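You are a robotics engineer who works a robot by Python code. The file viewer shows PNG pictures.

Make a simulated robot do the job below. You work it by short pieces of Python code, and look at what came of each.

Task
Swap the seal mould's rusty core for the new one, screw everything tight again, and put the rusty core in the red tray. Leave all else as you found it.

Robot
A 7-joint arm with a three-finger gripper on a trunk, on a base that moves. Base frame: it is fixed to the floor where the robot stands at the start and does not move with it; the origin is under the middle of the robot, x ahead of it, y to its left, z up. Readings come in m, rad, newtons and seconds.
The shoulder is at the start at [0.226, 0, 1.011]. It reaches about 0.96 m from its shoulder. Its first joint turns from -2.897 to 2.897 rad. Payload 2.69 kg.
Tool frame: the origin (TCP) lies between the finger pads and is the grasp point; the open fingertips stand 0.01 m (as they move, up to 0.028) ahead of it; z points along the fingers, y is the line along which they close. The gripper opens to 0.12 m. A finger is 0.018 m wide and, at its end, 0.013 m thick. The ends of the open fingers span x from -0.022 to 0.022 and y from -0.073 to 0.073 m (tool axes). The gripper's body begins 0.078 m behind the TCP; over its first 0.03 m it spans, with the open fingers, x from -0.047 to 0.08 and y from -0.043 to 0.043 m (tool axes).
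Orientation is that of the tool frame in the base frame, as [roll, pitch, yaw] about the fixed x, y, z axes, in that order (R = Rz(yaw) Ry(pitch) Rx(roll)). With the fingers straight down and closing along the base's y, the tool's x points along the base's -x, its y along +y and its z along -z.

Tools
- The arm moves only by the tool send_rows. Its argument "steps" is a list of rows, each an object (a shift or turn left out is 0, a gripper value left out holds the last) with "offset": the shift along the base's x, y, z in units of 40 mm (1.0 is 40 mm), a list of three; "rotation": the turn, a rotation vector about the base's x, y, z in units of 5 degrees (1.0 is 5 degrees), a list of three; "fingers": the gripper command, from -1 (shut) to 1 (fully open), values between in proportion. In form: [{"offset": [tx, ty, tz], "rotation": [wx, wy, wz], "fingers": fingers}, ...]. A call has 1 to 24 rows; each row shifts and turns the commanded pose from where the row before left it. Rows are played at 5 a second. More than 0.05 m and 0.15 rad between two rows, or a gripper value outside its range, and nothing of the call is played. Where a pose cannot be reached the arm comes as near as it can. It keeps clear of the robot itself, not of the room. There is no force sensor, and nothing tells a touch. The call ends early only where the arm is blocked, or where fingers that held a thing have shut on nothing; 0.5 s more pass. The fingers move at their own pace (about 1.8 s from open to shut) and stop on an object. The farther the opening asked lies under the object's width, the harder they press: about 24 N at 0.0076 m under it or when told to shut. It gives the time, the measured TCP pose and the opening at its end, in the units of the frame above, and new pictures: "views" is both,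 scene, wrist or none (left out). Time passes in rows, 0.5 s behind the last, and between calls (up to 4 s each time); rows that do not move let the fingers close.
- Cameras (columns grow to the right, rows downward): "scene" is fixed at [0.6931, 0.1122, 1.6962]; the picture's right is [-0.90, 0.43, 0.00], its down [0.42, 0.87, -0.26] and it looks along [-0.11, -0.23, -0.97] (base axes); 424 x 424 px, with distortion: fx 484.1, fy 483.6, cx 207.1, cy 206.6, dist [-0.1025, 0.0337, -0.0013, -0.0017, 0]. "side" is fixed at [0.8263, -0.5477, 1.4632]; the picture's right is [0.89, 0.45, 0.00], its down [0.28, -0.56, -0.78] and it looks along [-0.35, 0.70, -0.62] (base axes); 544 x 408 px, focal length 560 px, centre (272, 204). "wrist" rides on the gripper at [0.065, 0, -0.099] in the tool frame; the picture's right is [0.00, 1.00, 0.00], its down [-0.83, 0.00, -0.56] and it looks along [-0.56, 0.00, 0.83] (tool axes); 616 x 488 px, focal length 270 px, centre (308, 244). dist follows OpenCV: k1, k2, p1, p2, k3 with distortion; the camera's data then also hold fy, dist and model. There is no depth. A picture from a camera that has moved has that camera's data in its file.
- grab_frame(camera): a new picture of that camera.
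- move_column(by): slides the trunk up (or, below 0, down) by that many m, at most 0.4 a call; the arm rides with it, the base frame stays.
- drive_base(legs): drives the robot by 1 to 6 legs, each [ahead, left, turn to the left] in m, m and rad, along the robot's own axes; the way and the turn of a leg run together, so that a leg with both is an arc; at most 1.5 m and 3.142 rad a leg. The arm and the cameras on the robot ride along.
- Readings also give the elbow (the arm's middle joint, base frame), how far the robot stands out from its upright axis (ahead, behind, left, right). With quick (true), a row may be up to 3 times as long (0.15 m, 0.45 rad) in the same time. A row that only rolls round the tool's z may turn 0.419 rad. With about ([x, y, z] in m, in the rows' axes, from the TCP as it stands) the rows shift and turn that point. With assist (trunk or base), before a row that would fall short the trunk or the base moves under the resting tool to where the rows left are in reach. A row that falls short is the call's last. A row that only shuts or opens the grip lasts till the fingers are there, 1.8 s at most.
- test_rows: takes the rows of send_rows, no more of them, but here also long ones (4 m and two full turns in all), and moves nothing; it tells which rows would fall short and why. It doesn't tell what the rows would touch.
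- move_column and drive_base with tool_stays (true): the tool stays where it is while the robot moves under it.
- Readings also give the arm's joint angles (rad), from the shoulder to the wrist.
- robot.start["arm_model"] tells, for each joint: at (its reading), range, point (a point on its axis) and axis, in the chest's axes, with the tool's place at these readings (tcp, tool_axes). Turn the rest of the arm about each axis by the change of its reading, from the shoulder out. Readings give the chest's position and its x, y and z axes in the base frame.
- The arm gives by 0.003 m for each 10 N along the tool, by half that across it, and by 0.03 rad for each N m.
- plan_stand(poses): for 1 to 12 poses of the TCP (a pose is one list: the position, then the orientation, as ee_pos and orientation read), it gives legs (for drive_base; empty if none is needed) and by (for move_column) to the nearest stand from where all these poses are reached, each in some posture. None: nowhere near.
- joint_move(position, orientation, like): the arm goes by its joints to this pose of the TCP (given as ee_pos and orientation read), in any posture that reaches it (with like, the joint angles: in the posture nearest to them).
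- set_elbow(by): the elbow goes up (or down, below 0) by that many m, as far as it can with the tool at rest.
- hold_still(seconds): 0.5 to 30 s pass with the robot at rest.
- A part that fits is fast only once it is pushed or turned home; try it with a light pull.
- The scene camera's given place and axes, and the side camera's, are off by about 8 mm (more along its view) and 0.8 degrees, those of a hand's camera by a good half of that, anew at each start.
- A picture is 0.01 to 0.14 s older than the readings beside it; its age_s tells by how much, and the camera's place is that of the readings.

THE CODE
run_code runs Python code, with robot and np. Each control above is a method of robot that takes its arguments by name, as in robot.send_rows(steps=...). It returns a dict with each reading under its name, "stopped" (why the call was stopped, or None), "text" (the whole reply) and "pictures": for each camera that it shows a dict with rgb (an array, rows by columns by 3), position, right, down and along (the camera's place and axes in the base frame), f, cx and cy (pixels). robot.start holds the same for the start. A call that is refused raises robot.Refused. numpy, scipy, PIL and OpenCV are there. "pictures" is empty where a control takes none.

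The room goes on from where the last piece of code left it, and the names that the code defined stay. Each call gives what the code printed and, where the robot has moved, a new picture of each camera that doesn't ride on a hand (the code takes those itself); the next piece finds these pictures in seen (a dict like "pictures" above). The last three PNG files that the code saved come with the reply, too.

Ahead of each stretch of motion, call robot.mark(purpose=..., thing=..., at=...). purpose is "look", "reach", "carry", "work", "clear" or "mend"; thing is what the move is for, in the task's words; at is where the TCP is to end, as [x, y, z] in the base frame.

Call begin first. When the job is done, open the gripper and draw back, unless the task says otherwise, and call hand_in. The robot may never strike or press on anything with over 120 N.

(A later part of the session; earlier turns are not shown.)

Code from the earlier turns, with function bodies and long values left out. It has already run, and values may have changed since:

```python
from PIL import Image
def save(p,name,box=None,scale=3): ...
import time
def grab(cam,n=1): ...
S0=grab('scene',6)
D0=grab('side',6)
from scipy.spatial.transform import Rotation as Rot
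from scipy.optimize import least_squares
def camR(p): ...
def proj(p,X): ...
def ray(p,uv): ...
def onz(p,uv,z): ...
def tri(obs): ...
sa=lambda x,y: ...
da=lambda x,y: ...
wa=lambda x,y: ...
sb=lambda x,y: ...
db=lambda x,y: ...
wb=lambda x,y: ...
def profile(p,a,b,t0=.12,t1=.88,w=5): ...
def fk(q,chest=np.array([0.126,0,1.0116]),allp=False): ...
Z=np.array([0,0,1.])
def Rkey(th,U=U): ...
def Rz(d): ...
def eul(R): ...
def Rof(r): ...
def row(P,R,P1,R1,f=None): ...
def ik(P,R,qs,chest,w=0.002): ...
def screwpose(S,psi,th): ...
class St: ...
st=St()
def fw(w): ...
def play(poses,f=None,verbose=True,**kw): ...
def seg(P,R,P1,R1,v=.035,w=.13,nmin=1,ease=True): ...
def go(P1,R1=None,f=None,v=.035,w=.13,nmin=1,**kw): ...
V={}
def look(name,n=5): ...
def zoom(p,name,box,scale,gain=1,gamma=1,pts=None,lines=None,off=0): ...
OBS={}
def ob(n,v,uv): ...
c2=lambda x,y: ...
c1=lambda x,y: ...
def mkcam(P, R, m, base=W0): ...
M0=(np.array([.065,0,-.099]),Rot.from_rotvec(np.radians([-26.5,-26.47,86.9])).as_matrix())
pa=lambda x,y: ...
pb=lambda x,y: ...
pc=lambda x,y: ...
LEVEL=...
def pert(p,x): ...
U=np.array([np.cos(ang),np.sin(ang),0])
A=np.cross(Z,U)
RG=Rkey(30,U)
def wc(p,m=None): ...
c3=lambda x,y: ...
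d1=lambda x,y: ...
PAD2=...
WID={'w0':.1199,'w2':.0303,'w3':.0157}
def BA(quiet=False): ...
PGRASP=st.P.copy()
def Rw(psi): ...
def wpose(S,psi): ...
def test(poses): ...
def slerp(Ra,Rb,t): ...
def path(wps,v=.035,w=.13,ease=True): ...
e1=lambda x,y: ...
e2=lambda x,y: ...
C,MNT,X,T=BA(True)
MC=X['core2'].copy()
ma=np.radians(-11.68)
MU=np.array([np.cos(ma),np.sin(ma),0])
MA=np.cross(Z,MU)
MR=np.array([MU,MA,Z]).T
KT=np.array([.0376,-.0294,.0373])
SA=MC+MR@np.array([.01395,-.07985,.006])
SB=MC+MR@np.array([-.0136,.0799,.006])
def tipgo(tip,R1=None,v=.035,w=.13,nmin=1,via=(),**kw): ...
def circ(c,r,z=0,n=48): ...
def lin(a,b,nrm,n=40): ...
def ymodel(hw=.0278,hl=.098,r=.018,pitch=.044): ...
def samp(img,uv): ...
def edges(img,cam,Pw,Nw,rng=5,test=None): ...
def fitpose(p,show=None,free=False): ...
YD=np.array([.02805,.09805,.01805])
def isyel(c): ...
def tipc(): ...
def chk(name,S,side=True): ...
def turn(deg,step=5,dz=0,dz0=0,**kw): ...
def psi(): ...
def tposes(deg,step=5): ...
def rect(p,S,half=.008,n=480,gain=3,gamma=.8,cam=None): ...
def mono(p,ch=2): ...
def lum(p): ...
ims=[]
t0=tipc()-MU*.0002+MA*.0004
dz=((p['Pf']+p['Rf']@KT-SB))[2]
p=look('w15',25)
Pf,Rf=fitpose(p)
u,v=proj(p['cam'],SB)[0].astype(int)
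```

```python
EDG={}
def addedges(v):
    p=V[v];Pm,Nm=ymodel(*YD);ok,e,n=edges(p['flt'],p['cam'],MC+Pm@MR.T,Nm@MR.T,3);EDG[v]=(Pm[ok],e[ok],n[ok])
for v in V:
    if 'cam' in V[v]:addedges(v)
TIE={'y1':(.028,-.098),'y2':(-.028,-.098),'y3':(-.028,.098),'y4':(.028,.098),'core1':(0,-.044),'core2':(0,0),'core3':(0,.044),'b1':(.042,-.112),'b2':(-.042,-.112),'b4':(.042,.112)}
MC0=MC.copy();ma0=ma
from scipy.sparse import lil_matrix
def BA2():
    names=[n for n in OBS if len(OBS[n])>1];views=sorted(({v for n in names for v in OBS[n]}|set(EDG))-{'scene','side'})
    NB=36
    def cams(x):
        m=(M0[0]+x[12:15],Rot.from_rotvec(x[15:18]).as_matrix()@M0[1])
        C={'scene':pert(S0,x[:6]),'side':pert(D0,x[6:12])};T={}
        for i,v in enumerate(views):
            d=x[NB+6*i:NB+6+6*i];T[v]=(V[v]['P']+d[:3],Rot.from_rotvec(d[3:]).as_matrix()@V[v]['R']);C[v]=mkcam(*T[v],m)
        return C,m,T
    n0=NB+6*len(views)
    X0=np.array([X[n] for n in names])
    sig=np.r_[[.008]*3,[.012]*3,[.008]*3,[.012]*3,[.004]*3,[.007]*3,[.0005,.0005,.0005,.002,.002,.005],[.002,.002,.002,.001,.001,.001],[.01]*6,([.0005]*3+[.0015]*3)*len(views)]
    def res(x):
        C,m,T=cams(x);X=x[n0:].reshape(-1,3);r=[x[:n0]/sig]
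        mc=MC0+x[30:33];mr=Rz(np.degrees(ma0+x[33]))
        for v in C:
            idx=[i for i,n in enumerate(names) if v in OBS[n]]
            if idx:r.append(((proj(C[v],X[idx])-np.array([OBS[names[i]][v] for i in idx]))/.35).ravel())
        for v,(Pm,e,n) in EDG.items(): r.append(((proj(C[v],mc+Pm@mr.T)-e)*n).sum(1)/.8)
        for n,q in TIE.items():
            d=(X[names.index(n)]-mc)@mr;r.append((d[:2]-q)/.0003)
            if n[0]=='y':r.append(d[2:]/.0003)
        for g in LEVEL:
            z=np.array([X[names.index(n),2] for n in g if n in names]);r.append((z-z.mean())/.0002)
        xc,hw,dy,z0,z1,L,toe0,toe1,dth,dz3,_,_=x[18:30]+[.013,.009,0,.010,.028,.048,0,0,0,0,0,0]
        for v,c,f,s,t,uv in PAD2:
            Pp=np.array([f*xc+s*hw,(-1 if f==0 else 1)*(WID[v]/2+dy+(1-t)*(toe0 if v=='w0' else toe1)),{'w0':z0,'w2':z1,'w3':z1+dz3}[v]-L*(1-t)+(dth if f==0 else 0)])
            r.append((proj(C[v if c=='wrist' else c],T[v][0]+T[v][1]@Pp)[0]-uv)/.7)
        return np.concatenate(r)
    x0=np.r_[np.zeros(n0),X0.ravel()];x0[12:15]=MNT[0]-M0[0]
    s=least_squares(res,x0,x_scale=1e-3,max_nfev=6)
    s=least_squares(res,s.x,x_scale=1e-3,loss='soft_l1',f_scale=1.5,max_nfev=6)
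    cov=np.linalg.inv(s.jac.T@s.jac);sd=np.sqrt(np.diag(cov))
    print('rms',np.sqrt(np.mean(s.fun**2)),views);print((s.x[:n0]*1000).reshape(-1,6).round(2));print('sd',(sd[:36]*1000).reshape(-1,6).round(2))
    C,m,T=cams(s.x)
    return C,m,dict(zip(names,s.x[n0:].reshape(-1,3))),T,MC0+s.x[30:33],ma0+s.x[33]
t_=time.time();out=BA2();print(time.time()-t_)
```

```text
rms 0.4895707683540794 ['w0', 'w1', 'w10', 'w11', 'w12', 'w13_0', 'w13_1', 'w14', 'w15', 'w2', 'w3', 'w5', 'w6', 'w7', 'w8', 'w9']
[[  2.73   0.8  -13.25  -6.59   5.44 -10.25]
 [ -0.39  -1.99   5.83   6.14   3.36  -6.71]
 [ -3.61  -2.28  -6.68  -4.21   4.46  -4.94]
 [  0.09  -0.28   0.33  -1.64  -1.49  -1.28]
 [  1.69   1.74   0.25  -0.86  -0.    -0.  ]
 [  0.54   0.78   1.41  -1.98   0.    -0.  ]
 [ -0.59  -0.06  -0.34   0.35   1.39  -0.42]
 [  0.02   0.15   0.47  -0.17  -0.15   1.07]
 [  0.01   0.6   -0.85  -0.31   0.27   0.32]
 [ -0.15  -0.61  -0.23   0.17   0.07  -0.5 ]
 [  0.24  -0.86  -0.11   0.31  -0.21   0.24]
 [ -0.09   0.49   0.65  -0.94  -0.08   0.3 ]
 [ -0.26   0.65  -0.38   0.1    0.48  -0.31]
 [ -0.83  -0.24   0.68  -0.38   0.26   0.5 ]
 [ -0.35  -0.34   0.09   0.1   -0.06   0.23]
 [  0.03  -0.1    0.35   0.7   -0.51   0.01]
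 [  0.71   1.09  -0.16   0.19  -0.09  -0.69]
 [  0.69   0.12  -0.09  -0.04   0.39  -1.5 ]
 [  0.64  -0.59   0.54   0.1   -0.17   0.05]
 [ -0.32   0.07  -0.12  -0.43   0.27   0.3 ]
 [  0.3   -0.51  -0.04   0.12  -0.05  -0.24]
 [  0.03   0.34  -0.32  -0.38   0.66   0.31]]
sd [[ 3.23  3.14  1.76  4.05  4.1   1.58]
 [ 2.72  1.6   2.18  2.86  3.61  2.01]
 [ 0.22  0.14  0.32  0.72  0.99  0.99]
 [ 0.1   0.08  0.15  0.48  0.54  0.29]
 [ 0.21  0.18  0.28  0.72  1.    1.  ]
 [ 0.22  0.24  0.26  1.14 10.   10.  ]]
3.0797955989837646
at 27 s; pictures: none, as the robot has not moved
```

```python
old=MNT
C,MNT,X,T,MC,ma=out
KT=MNT[0]+MNT[1]@old[1].T@(KT-old[0]);print(KT)
MU=np.array([np.cos(ma),np.sin(ma),0]);MA=np.cross(Z,MU);MR=np.array([MU,MA,Z]).T
SA=MC+MR@np.array([.014,-.08,.006]);SB=MC+MR@np.array([-.014,.08,.006])
for v in EDG:
    Pf,Rf=fitpose(V[v]);S=SA if (Pf[1]<0) else SB
    print('   ',v,((Pf+Rf@KT-S)@MR*1000).round(2),'act-cmd',((Pf-V[v]['Pc'])*1000).round(2))
print(MC,np.degrees(ma),X['newtop'],X['r8'],X['c1b'])
wps=[(st.P+[-.01,-.04,.025],slerp(st.R,RG,.25)),(PGRASP+[.04,.05,.08],slerp(st.R,RG,.8)),(PGRASP+[.005,0,.03],RG),(PGRASP+Z*.008,RG)]
print(test(path(wps)))
for P,R in path(wps): print(P,[round(float((P+R@np.array(q))[2]),3) for q in(KT,[-.055,0,.019],[.022,.016,.026],[-.022,.016,.026],[0,-.016,.026])])
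```

```text
[ 0.0377 -0.0294  0.0355]
fit n 202 rms px 0.14 dP mm [ 0.67  0.13 -0.25] dR deg [ 0.03 -0.   -0.11] dims [ 0.02  0.01 -0.06]
    w5 [ 1.2   0.05 16.66] act-cmd [-0.37 -0.37 -1.59]
fit n 149 rms px 0.2 dP mm [ 0.68 -0.57  0.64] dR deg [ 0.04 -0.01 -0.02] dims [-0.04  0.01  0.08]
    w6 [0.29 0.77 4.29] act-cmd [-0.65 -0.32 -0.56]
fit n 149 rms px 0.18 dP mm [-0.26  0.14  0.01] dR deg [-0.01  0.01 -0.  ] dims [-0.02  0.01  0.11]
    w7 [ 0.26  0.61 -4.14] act-cmd [-0.14 -0.49 -0.7 ]
fit n 120 rms px 0.28 dP mm [ 0.32 -0.55  0.05] dR deg [ 0.1 -0.   0. ] dims [-0.02  0.02  0.13]
    w8 [ 0.04  0.61 -3.95] act-cmd [-0.07 -0.39 -0.25]
fit n 71 rms px 0.16 dP mm [-0.01  0.36 -0.26] dR deg [-0.02  0.04  0.03] dims [ 0.   -0.01  0.05]
    w9 [-1.22  0.68 -3.81] act-cmd [-0.16  0.03 -0.06]
fit n 72 rms px 0.16 dP mm [-0.06  0.62 -0.83] dR deg [-0.02 -0.    0.02] dims [-0.01 -0.    0.05]
    w10 [-0.78 -0.48  9.5 ] act-cmd [ 0.2  -1.02 -0.53]
fit n 159 rms px 0.16 dP mm [-0.16 -0.62 -0.24] dR deg [ 0.01 -0.   -0.03] dims [ 0.02  0.   -0.06]
    w11 [ 0.59 -0.29  7.64] act-cmd [ 0.05 -0.7  -0.94]
fit n 152 rms px 0.14 dP mm [ 0.22 -0.89 -0.12] dR deg [ 0.02 -0.02  0.02] dims [ 0.02  0.   -0.07]
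    w12 [-0.17  0.33 -4.19] act-cmd [-0.56 -0.6  -0.92]
fit n 161 rms px 0.17 dP mm [-0.12  0.58  0.75] dR deg [-0.03 -0.02  0.  ] dims [ 0.   -0.01 -0.15]
    w13_0 [-0.06 -0.   -4.22] act-cmd [-0.27 -0.96 -0.95]
fit n 176 rms px 0.19 dP mm [-0.3   0.56 -0.48] dR deg [-0.01  0.01 -0.02] dims [ 0.   -0.   -0.17]
    w13_1 [-0.12  0.29 -3.95] act-cmd [-0.11 -0.62 -0.78]
fit n 133 rms px 0.28 dP mm [-0.91 -0.26  0.73] dR deg [0.01 0.02 0.05] dims [ 0.03 -0.01 -0.02]
    w14 [-1.04 -0.16 -3.61] act-cmd [-0.07  1.09  0.13]
fit n 147 rms px 0.28 dP mm [-0.38 -0.38  0.11] dR deg [ 0.02 -0.    0.04] dims [ 0.03 -0.01 -0.08]
    w15 [ 0.32 -1.3   9.83] act-cmd [ 0.87 -0.04 -0.29]
[0.6998 0.     0.9181] -11.793614035656697 [ 0.6463 -0.2594  0.8872] [ 0.53   -0.2552  0.8508] [ 0.7277 -0.132   0.8509]
Traceback (most recent call last):
  File "code31", line 12, in <module>
    print(test(path(wps)))
          ~~~~^^^^^^^^^^^
  File "code15", line 10, in test
    return robot.test_rows(steps=rows)['text']
           ~~~~~~~~~~~~~~~^^^^^^^^^^^^
Refused: the rows must be a list of 1 to 24 entries
at 27 s; pictures: none, as the robot has not moved
```

```python
def Rpt(ps,th): return Rz(ps)@Rkey(th,U)
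wps=[(st.P+[-.005,-.04,.015],Rpt(150,-35)),(np.array([.63,-.10,.995]),Rpt(85,-10)),(PGRASP+[.035,.03,.08],Rpt(25,18)),(PGRASP+[.005,0,.03],RG),(PGRASP+Z*.008,RG)]
t=test(wps);print(t)
ps=path(wps,w=.145)
def clear(ps,pts):
    """least height of tool points over the mould (pins) or over the rest/table"""
    m=1
    for P,R in [p[:2] for p in ps]:
        for q in pts:
            w=P+R@np.array(q);l=(w-MC)@MR
            h=MC[2]+.009 if abs(l[0])<.035 and abs(l[1])<.105 else (.888 if np.linalg.norm(w[:2]-X['newtop'][:2])<.025 else .851)
            m=min(m,w[2]-h)
    return m
KP=[KT,[-.055,0,.019],[.022,.016,.026],[-.022,.016,.026],[0,-.016,.026]]
print(len(ps),clear(ps,KP))
if t.startswith('every') and clear(ps,KP)>.008:
    robot.mark(purpose='carry',thing='hex key',at=list(PGRASP))
    play(ps)
    p=look('w16')
    zoom(p,'a.png',(180,60,440,330),5,gain=1.3,pts=proj(wc(p),np.array([X[n] for n in X])))
```

```text
every row is in reach
27 0.008701805103780158
t 32.0 pos [0.5611, -0.1981, 0.9433] err mm [ 1.8  0.6 -0.2] deg [ 1.69  0.02 -0.17] w 0.0056 q [-0.585, 1.97, 1.244, 2.332, 1.459, 1.639, -0.253] stop None
t 33.1 pos [0.539, -0.2146, 0.894] err mm [ 0.8  0.2 -0.6] deg [ 1.64 -0.57 -0.03] w 0.0056 q [-0.532, 1.866, 1.342, 2.512, 1.723, 1.613, -0.229] stop None
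w16 cam in tool [ 0.0641  0.0001 -0.1005] [-26.5543 -26.3984  86.9486]
at 33 s; pictures: scene, side, a.png
```

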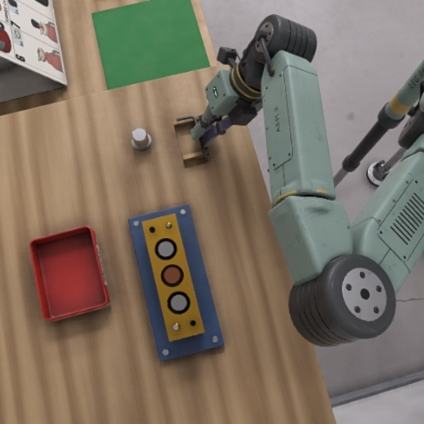

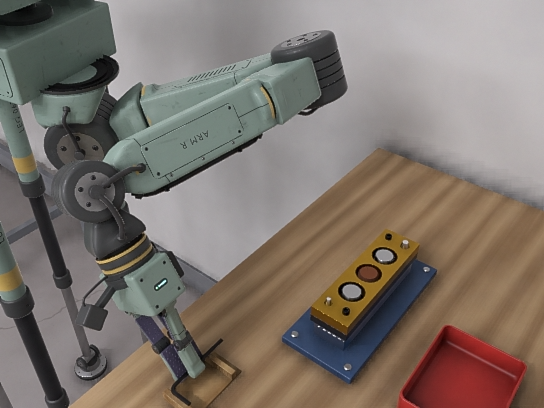

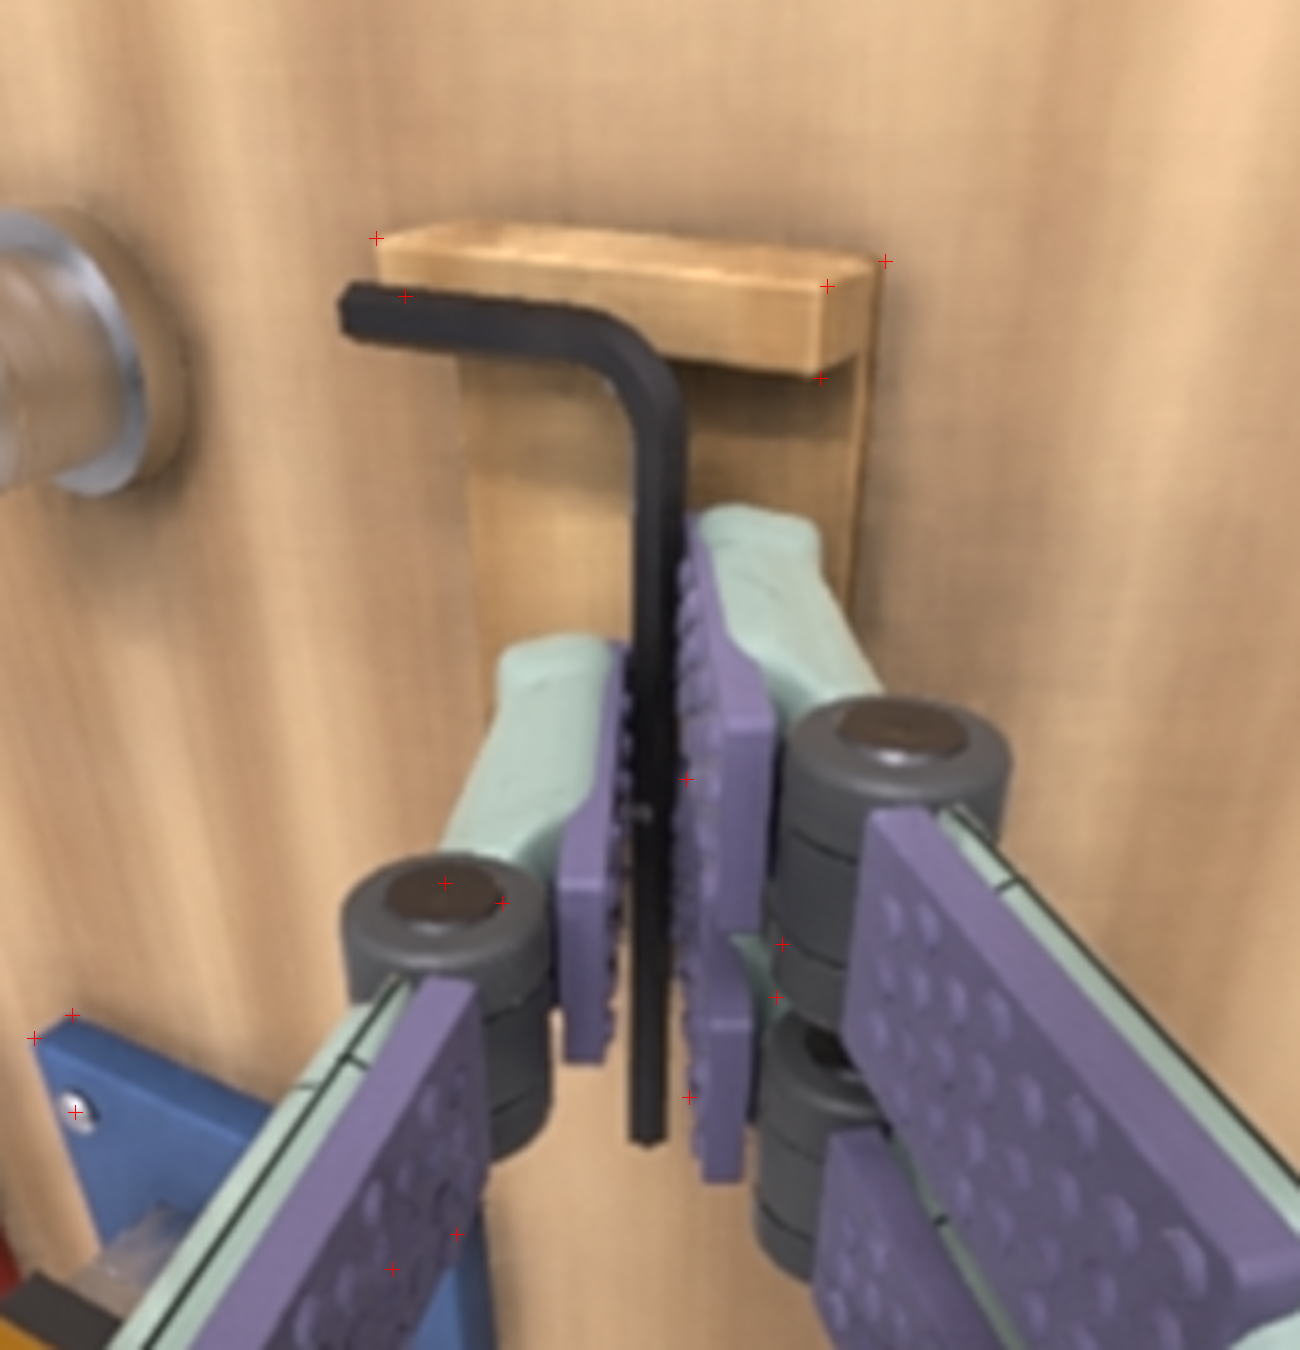

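```python
st.R=Rot.from_rotvec(np.radians([1.68,-.3,-.05])).as_matrix()@st.R;st.P=st.P+[.0015,.0006,.0004]
KG=np.array([0,0,.0185])
R28=Rkey(28,U);Pput=PGRASP+RG@KG-R28@KG+A*.0005
robot.mark(purpose='carry',thing='hex key',at=list(Pput))
go(Pput,R28,v=.004)
p=look('w17');zoom(p,'a.png',(180,60,440,330),5,gain=1.3,pts=proj(wc(p),np.array([X[n] for n in X])))
# pin shapes
ims=[]
for v,s_ in(('w10',-1),('w11',1)):
    c=MC+MR@np.array([.013*s_,.08*s_,0]);cam=V[v]['cam'];u,w_=proj(cam,c+Z*.004)[0].astype(int)
    L=[proj(cam,c+circ((0,0),r,z,40)[0]) for r,z in(((.0025,.0086),(.005,0)) if s_<0 else((.004,.0086),(.0065,0)))]
    ims.append(zoom(V[v],None,(u-28,w_-28,u+28,w_+28),14,lines=L))
Image.fromarray(np.hstack(ims)).save('b.png')
```

```text
t 34.0 pos [0.5382, -0.215, 0.8877] err mm [-0.7 -0.5  0.8] deg [-0.11 -0.56 -0.14] w 0.0056 q [-0.553, 1.838, 1.349, 2.51, 1.723, 1.588, -0.218] stop None
w17 cam in tool [ 0.065  -0.     -0.0987] [-26.6052 -26.2158  86.8308]
at 34 s; pictures: scene, side, a.png, b.png
```

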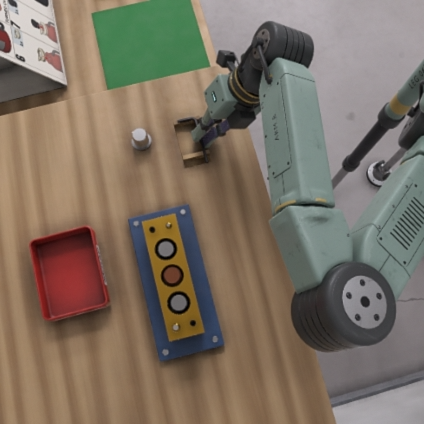

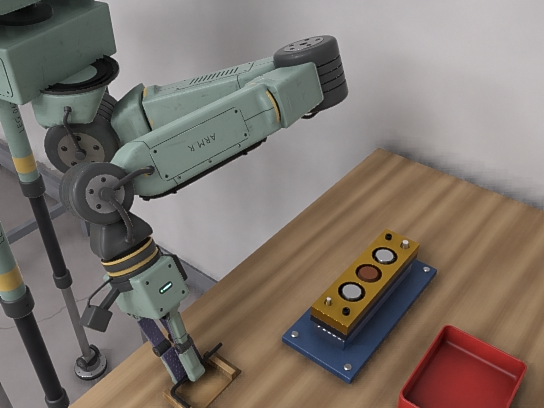

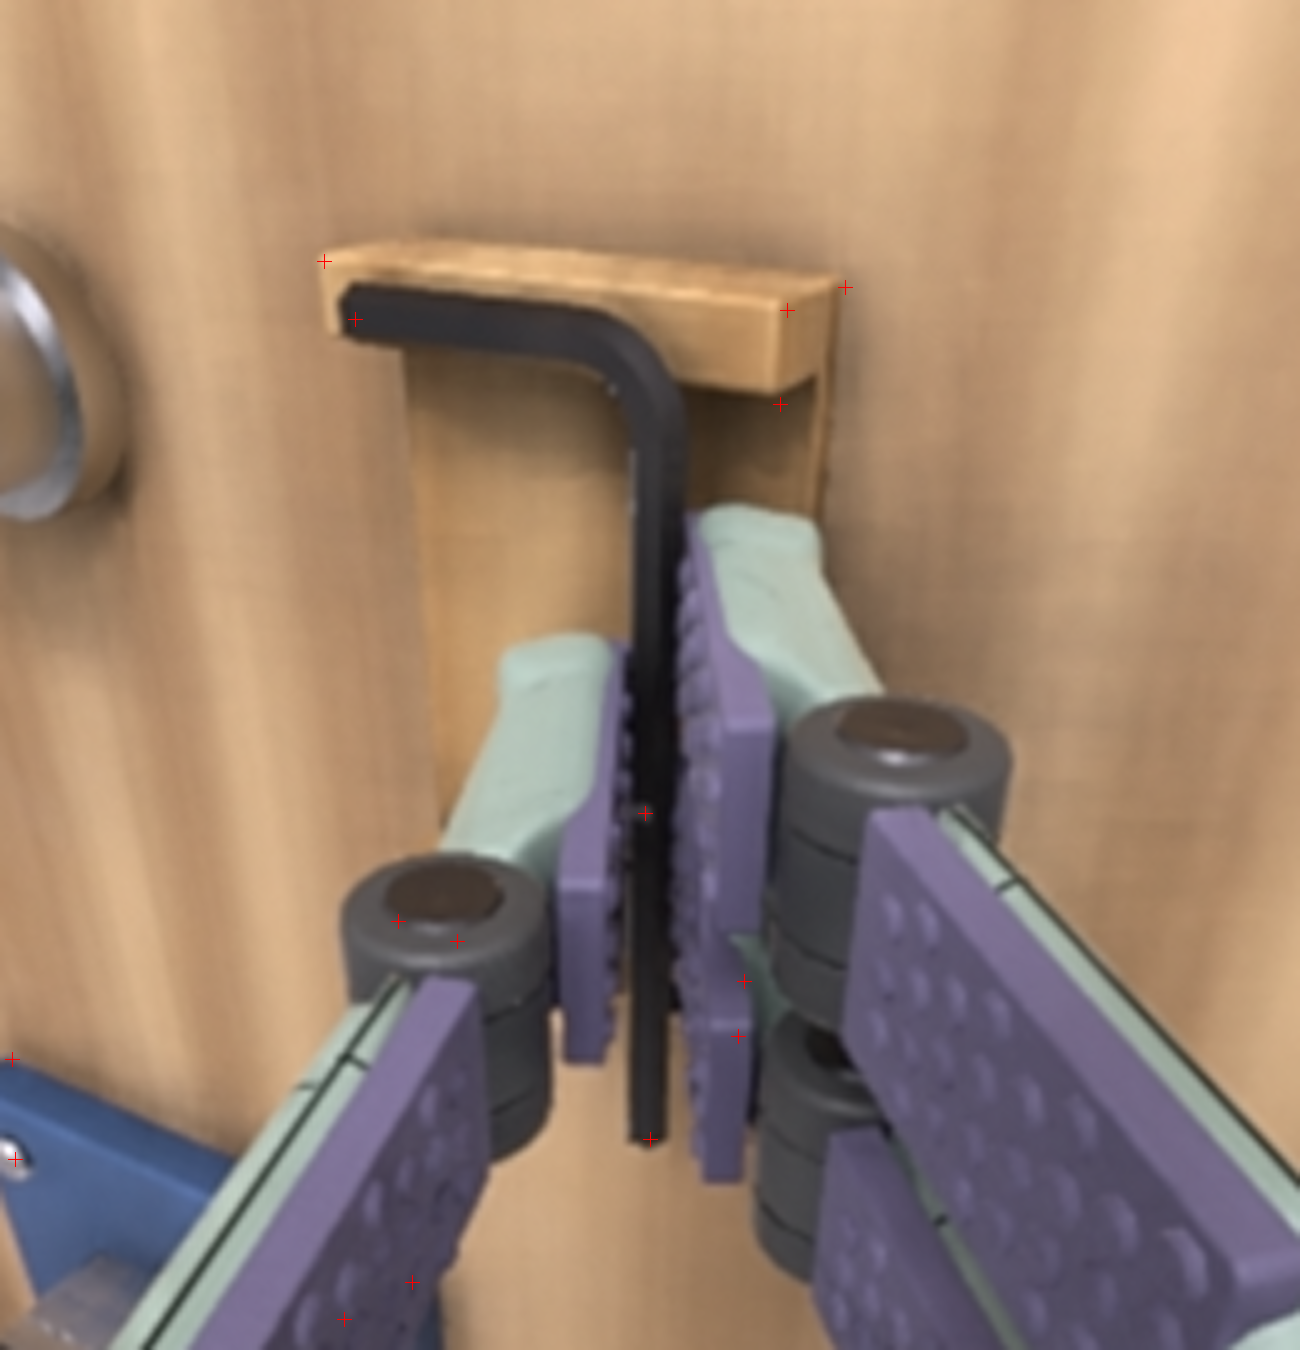

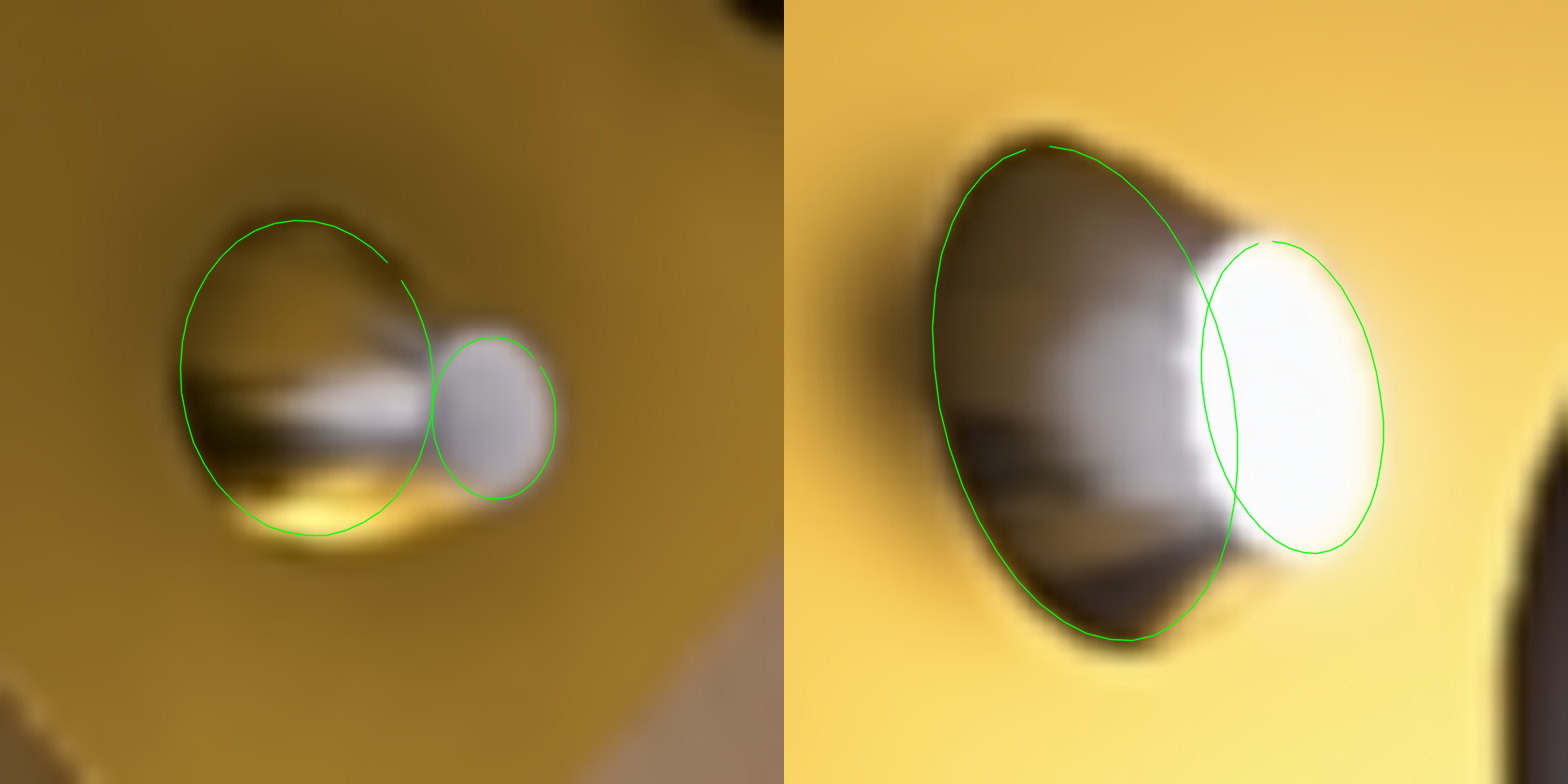

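```python
def Rv(phi):
    y=Rz(phi)@MU;z=-Z;return np.array([np.cross(y,z),y,z]).T
robot.mark(purpose='clear',thing='hex key',at=list(st.P-st.R[:,2]*.012))
Pd=st.P-Z*.0008
play([(Pd,st.R),(Pd,st.R,fw(.016))])
PPUT=st.P.copy()
p=look('w18');zoom(p,'a.png',(180,60,440,330),4,gain=1.3)
ZF=MC[2]+.028
bias=np.array([-.0004,-.0004,-.0008])
PA=np.r_[SA[:2],ZF]
robot.mark(purpose='reach',thing='first screw',at=list(PA))
R1=Rv(-83)
ps=path([(st.P-st.R[:,2]*.012,st.R),(st.P+[.01,.01,.045],slerp(st.R,R1,.15)),(PA+[-.06,-.06,.035],slerp(st.R,R1,.6)),(PA+[-.008,-.008,.022],slerp(st.R,R1,.95)),(PA+Z*.008-bias,R1)],w=.14)
FP=[[x,y,.028] for x in(-.022,0,.022) for y in(.008,.021)]+[[0,-.021,.028]]
print(len(ps),clear(ps[:-2],FP))
play(ps)
p=look('f1',10);Pf,Rf=fitpose(p,'b.png');print('screw in tool',Rf.T@(SA-Pf)*1000,np.degrees(Rot.from_matrix(Rf@st.R.T).as_rotvec()).round(2),(Pf-st.P)*1000)
zoom(grab('side',4),'c.png',(295,245,395,345),10,gain=1.4)
print(st.r['text'])
```

```text
t 34.7 pos [0.5382, -0.2143, 0.8863] err mm [-0.7  0.2  0.2] deg [-0.   -0.58 -0.03] w 0.016 q [-0.552, 1.838, 1.354, 2.512, 1.728, 1.587, -0.22] stop None
w18 cam in tool [ 0.0661  0.0002 -0.0991] [-26.5125 -26.3259  86.8515]
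14 0.013769023460076801
t 37.9 pos [0.6974, -0.0806, 0.953] err mm [-0.2  0.2 -1.9] deg [0.16 0.16 0.21] w 0.016 q [-0.759, 1.838, 1.323, 1.772, 1.253, 1.754, -0.995] stop None
f1 cam in tool [ 0.0626 -0.0005 -0.1006] [-26.5502 -26.2808  86.8964]
fit n 187 rms px 0.15 dP mm [-1.21  0.07  0.51] dR deg [0.02 0.06 0.  ] dims [-0.01  0.   -0.02]
screw in tool [ 1.16    0.6441 29.3959] [0.19 0.22 0.21] [-1.3898  0.2399 -1.3978]
side noise 1.0830996161964501
time_s: 37.9
ee_pos: [0.6974, -0.0806, 0.953]
orientation: [-3.139, 0.003, -0.08]
width: 0.016
joint angles: [-0.759, 1.838, 1.323, 1.772, 1.253, 1.754, -0.995]
elbow: [0.4979, 0.2133, 1.1134]
joints allow a turn about the tool's z of: [4.014, -2.094]
trunk travel left (down, up): [-0.588, 0.025]
robot x, y, heading: [0.0015, -0.003, -0.001]
stands out: [0.784, 0.306, 0.306, 0.306]
chest position: [0.1263, -0.0, 1.0101]
chest axes: [[1.0, 0.0, -0.0001], [0.0, 1.0, 0.0], [0.0001, 0.0, 1.0]]
at 38 s; pictures: scene, side, a.png, b.png, c.png
```

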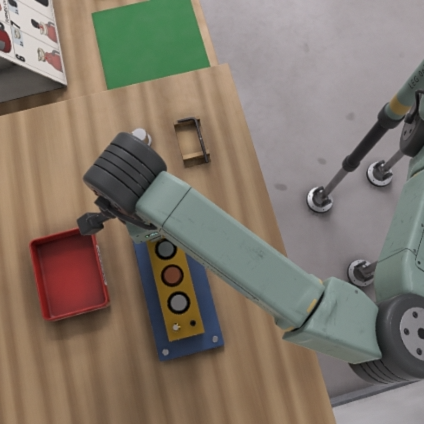

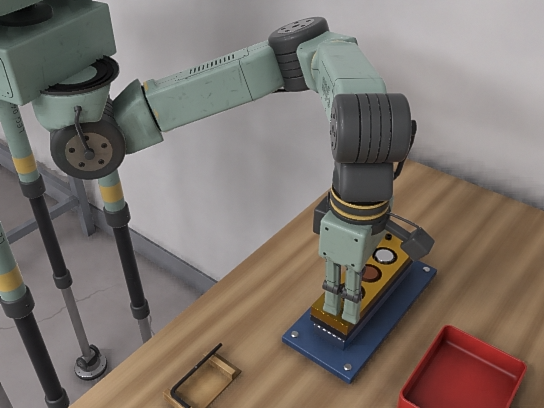

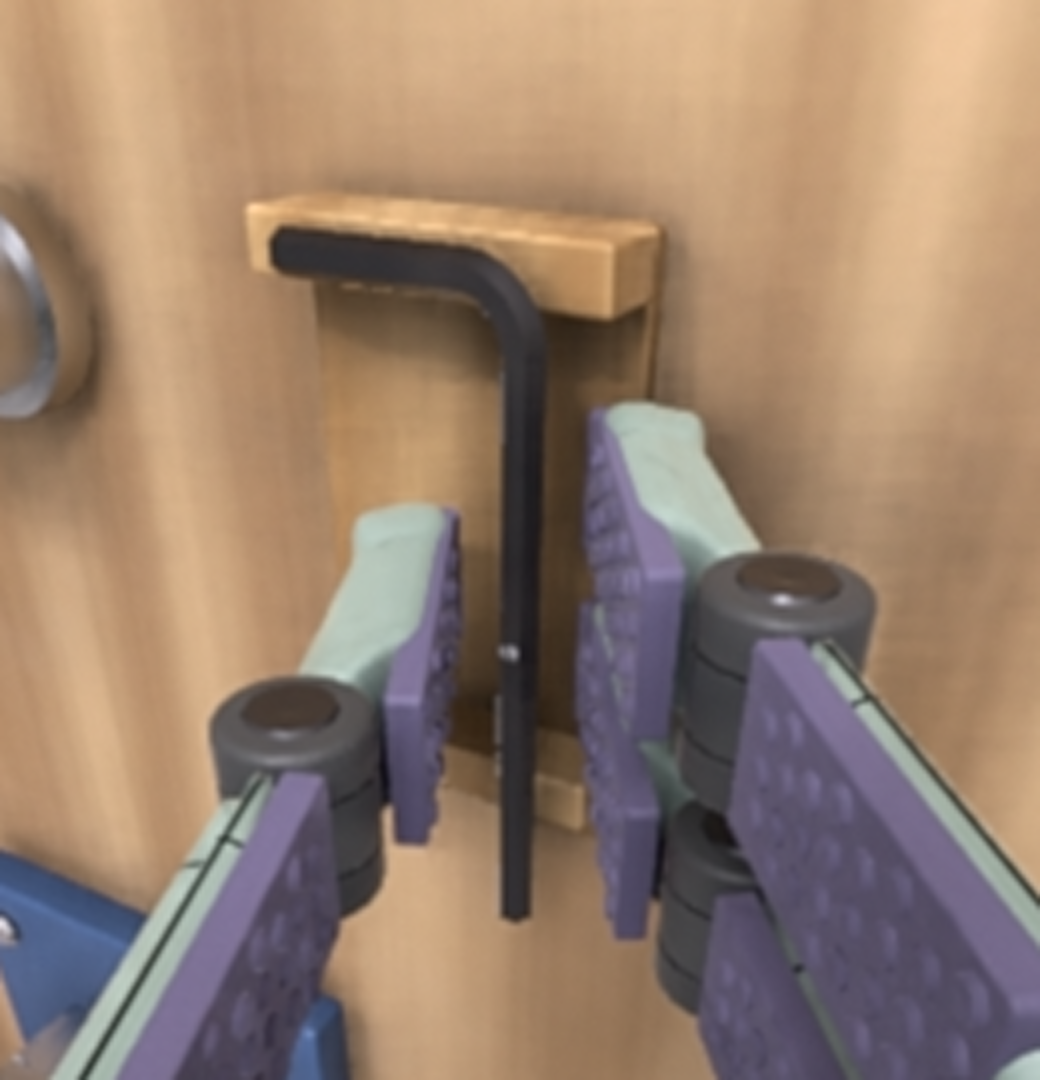

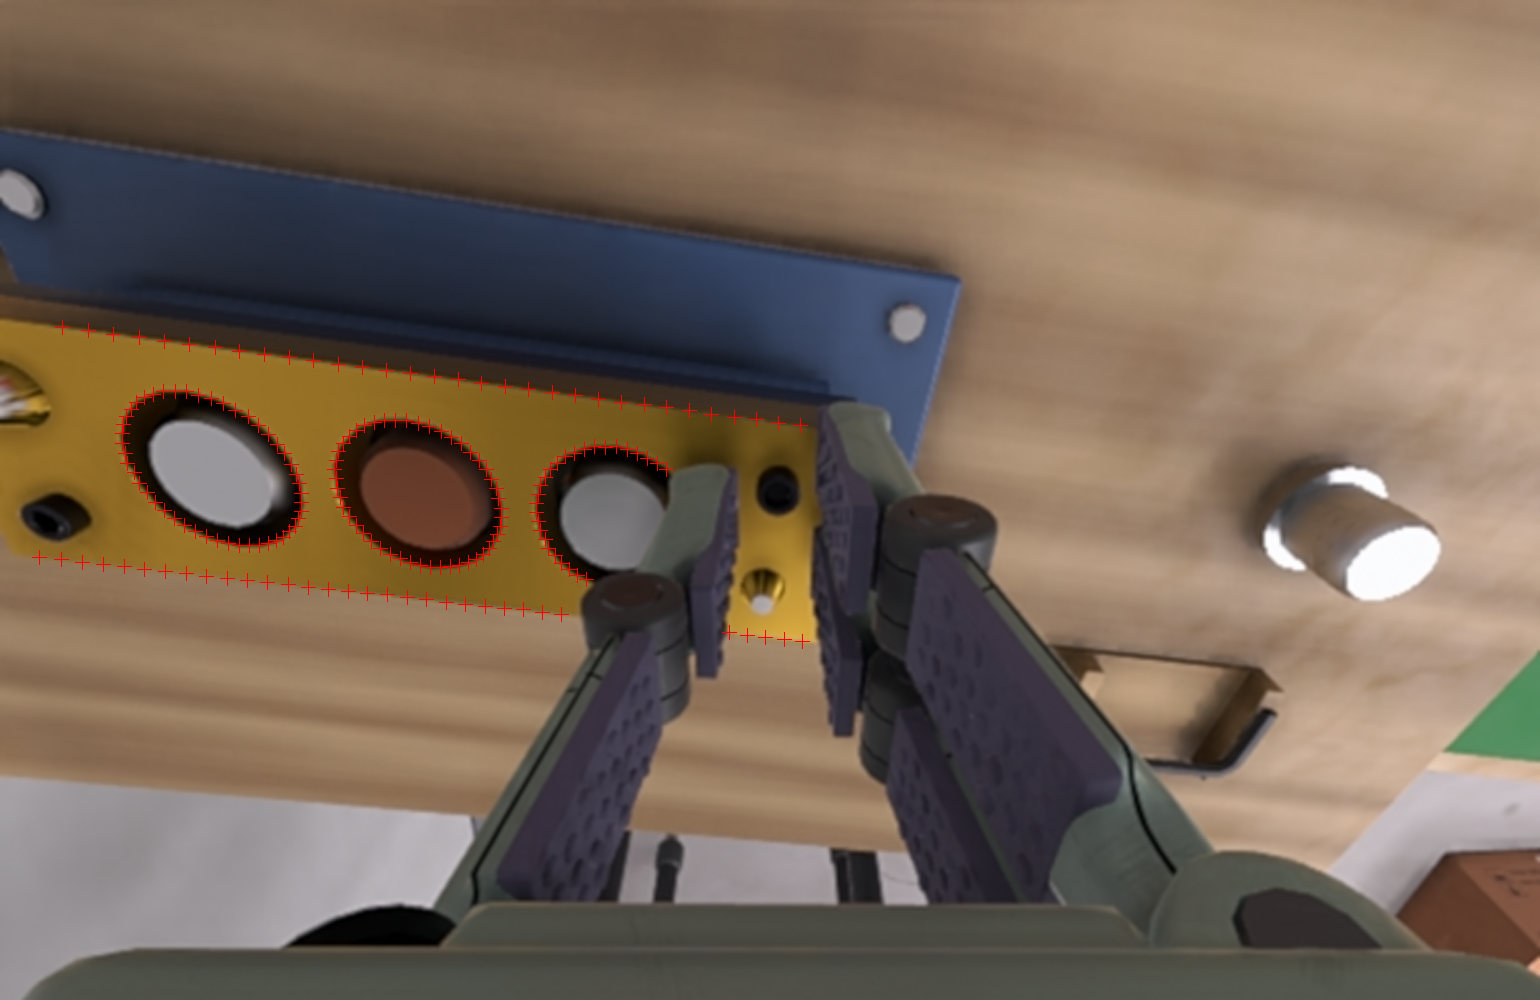

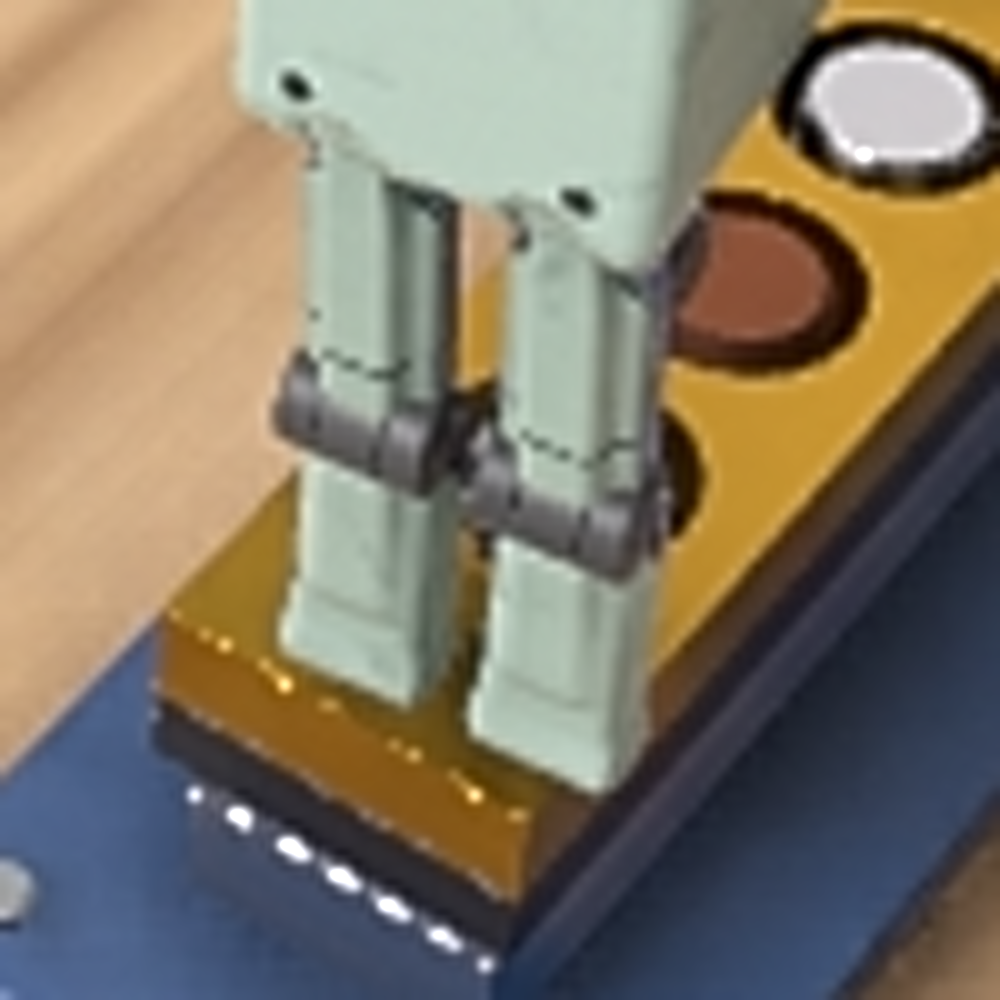

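```python
robot.mark(purpose='reach',thing='first screw',at=list(PA))
Pn=st.P+st.R@np.array([.0011,-.0006,.0074])
play([((st.P+Pn)/2,st.R),(Pn,st.R),(Pn,st.R,fw(.003))])
def fchk(name,S,img='a.png',n=6):
    p=look(name,n);Pf,Rf=fitpose(p)
    print('screw in tool',(Rf.T@(S-Pf)*1000).round(2),'rot',np.degrees(Rot.from_matrix(Rf@st.R.T).as_rotvec()).round(2),'act-cmd',((Pf-st.P)*1000).round(2))
    if img:zoom(p,img,(265,150,360,250),11,gain=2,pts=proj(p['cam'],[S,S-Z*.006]))
    return p
p=fchk('f2',SA)
zoom(grab('side',4),'c.png',(295,245,395,345),10,gain=1.4)
```

```text
t 39.1 pos [0.698, -0.0788, 0.9479] err mm [-0.7  1.5  0.4] deg [ 0.26 -0.02  0.1 ] w 0.0058 q [-0.759, 1.831, 1.335, 1.777, 1.265, 1.745, -0.993] stop None
f2 cam in tool [ 0.0649  0.0011 -0.0984] [-26.6569 -26.4849  86.7857]
fit n 188 rms px 0.15 dP mm [-0.53 -1.09 -1.11] dR deg [0.02 0.06 0.04] dims [-0.   -0.   -0.01]
screw in tool [-0.17  1.42 22.68] rot [0.29 0.03 0.14] act-cmd [-1.25  0.38 -0.72]
side noise 1.0810976949960966
at 39 s; pictures: scene, side, a.png, c.png
```

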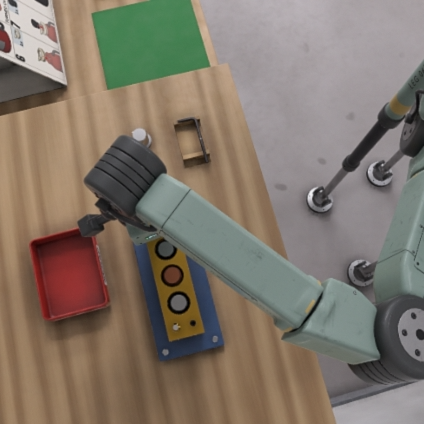

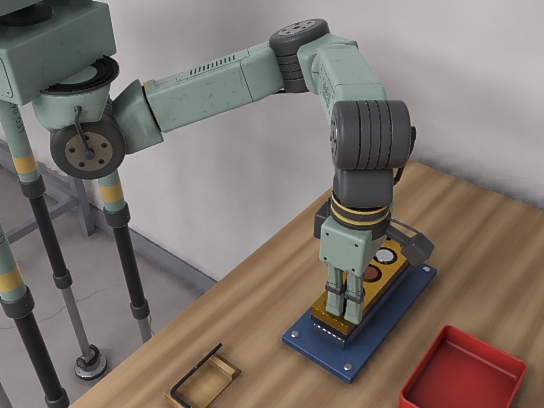

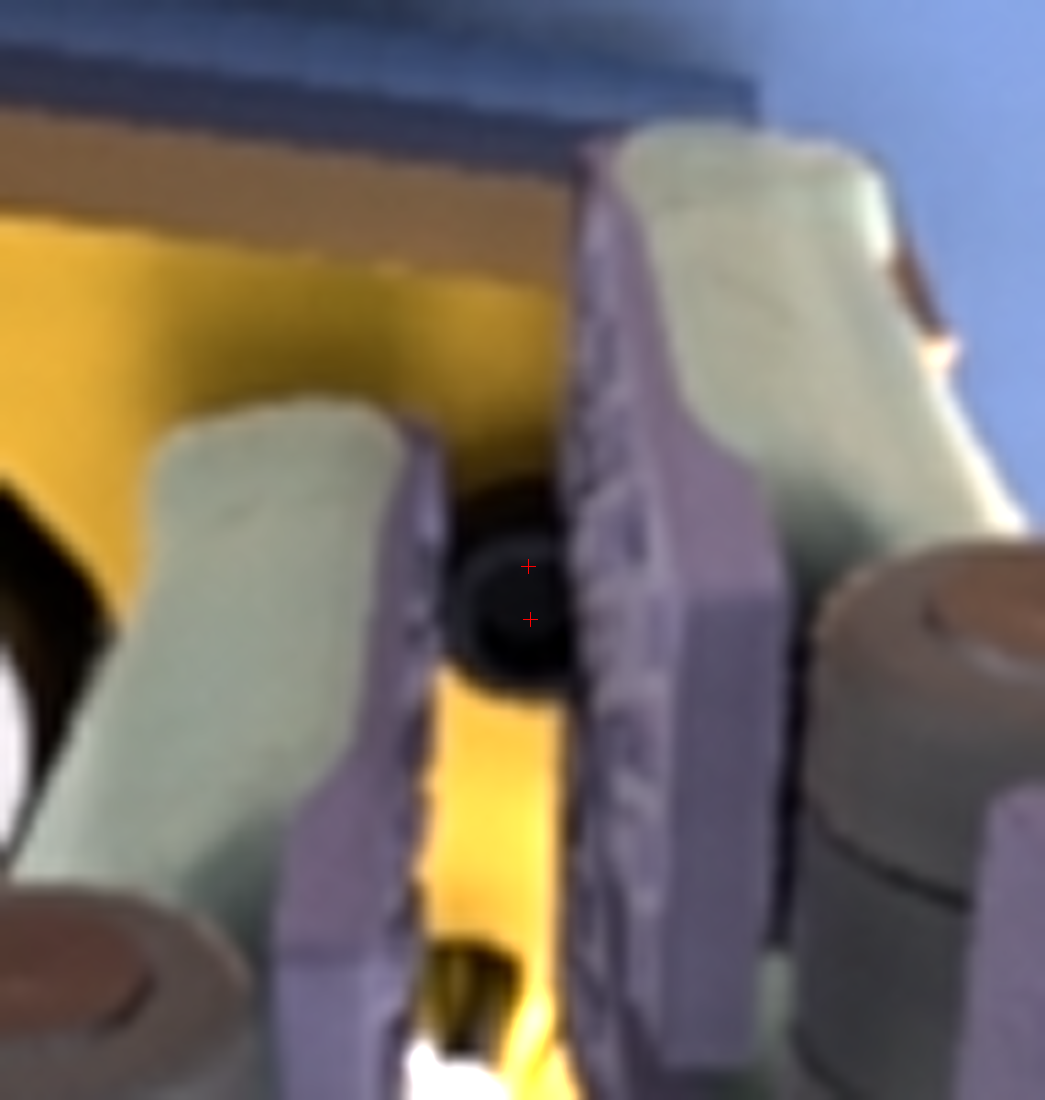

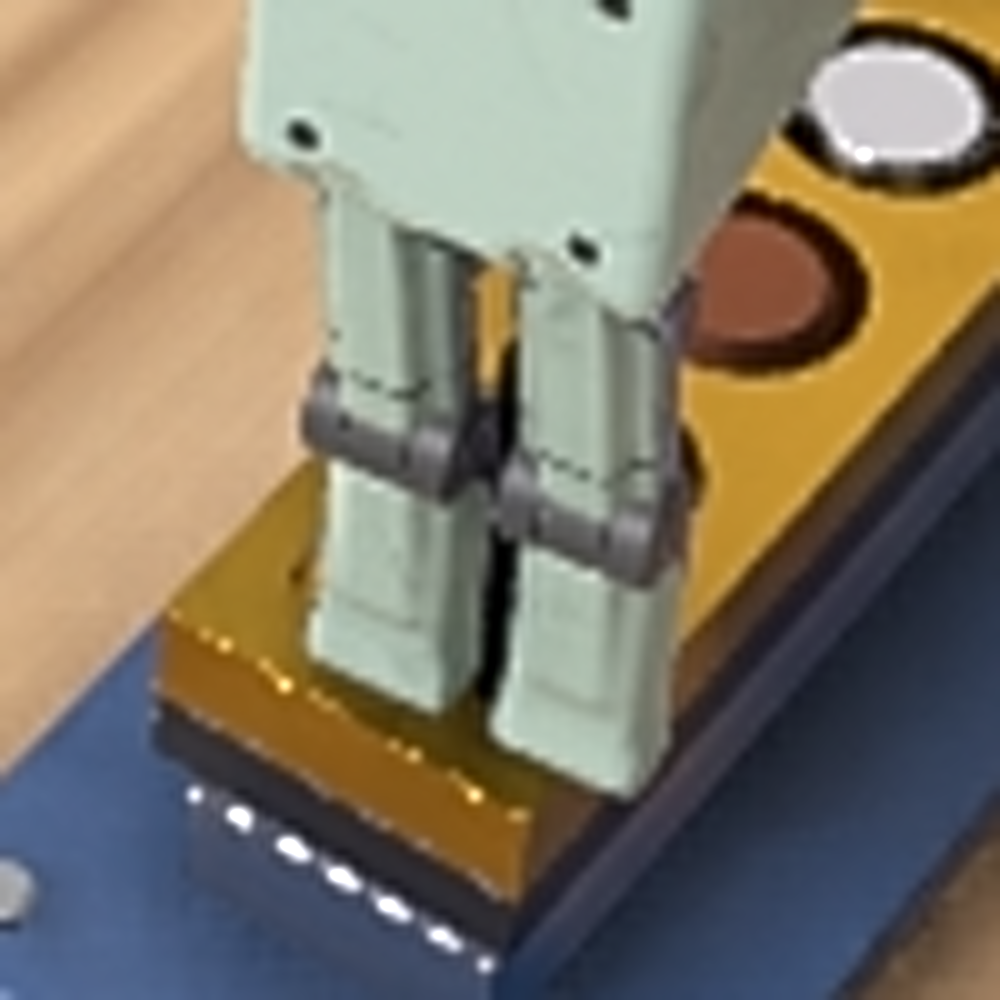

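```python
HC=np.array([0,.0015,0])
def spinposes(P,R,deg,step=20,dz=0,hop=0,f=None):
    n=int(np.ceil(abs(deg)/step));c=P+R@HC;out=[]
    for i in range(1,n+1):
        Ri=Rz(deg*i/n)@R;out.append((c+Z*(dz*i/n+hop*(0<i<n))-Ri@HC,Ri,f))
    return out
robot.mark(purpose='work',thing='first screw',at=list(st.P))
ps=spinposes(st.P,st.R,92,dz=.0003)
try:
    play(ps);QUICK={}
except robot.Refused as e:
    print('refused',e);QUICK={'quick':True};play(ps,**QUICK)
p=fchk('f3',SA,'a.png')
play([(st.P,st.R,fw(.0135))])
p=fchk('f4',SA,'b.png',20)
Image.fromarray(np.hstack([rect(lum(V[v]),SA,gain=7,gamma=1) for v in('f1','f3','f4')])).save('c.png')
print(st.r['text'])
```

```text
t 40.7 pos [0.695, -0.0815, 0.948] err mm [-2.1  0.2  0.2] deg [0.19 0.37 0.69] w 0.0054 q [-0.78, 1.943, 1.419, 1.778, 1.175, 1.639, -2.574] stop None
f3 cam in tool [ 0.0644  0.001  -0.099 ] [-26.4841 -26.3885  86.9095]
fit n 112 rms px 0.17 dP mm [ 0.88  0.41 -1.05] dR deg [-0.01 -0.   -0.01] dims [-0.    0.    0.03]
screw in tool [-0.1   1.45 22.83] rot [0.18 0.37 0.67] act-cmd [-1.22  0.6  -0.86]
t 41.4 pos [0.6955, -0.0824, 0.9483] err mm [-1.6 -0.7  0.5] deg [-0.06 -0.15  0.28] w 0.0128 q [-0.782, 1.943, 1.415, 1.782, 1.176, 1.634, -2.569] stop None
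f4 cam in tool [ 0.0644  0.0009 -0.0993] [-26.3391 -26.3606  86.9167]
fit n 113 rms px 0.17 dP mm [ 0.78 -0.48 -0.21] dR deg [-0.01 -0.   -0.03] dims [-0.01  0.    0.03]
screw in tool [ 1.77  0.76 23.98] rot [-0.07 -0.15  0.25] act-cmd [-0.83 -1.19  0.28]
time_s: 41.4
ee_pos: [0.6955, -0.0824, 0.9483]
orientation: [3.139, 0.001, 1.527]
width: 0.0128
joint angles: [-0.782, 1.943, 1.415, 1.782, 1.176, 1.634, -2.569]
elbow: [0.4875, 0.2099, 1.1457]
joints allow a turn about the tool's z of: [5.585, -0.524]
trunk travel left (down, up): [-0.588, 0.025]
robot x, y, heading: [0.0015, -0.003, -0.001]
stands out: [0.746, 0.306, 0.306, 0.306]
chest position: [0.1262, -0.0, 1.0106]
chest axes: [[1.0, -0.0001, 0.0], [0.0001, 1.0, -0.0001], [0.0, 0.0001, 1.0]]
at 41 s; pictures: scene, side, a.png, b.png, c.png
```

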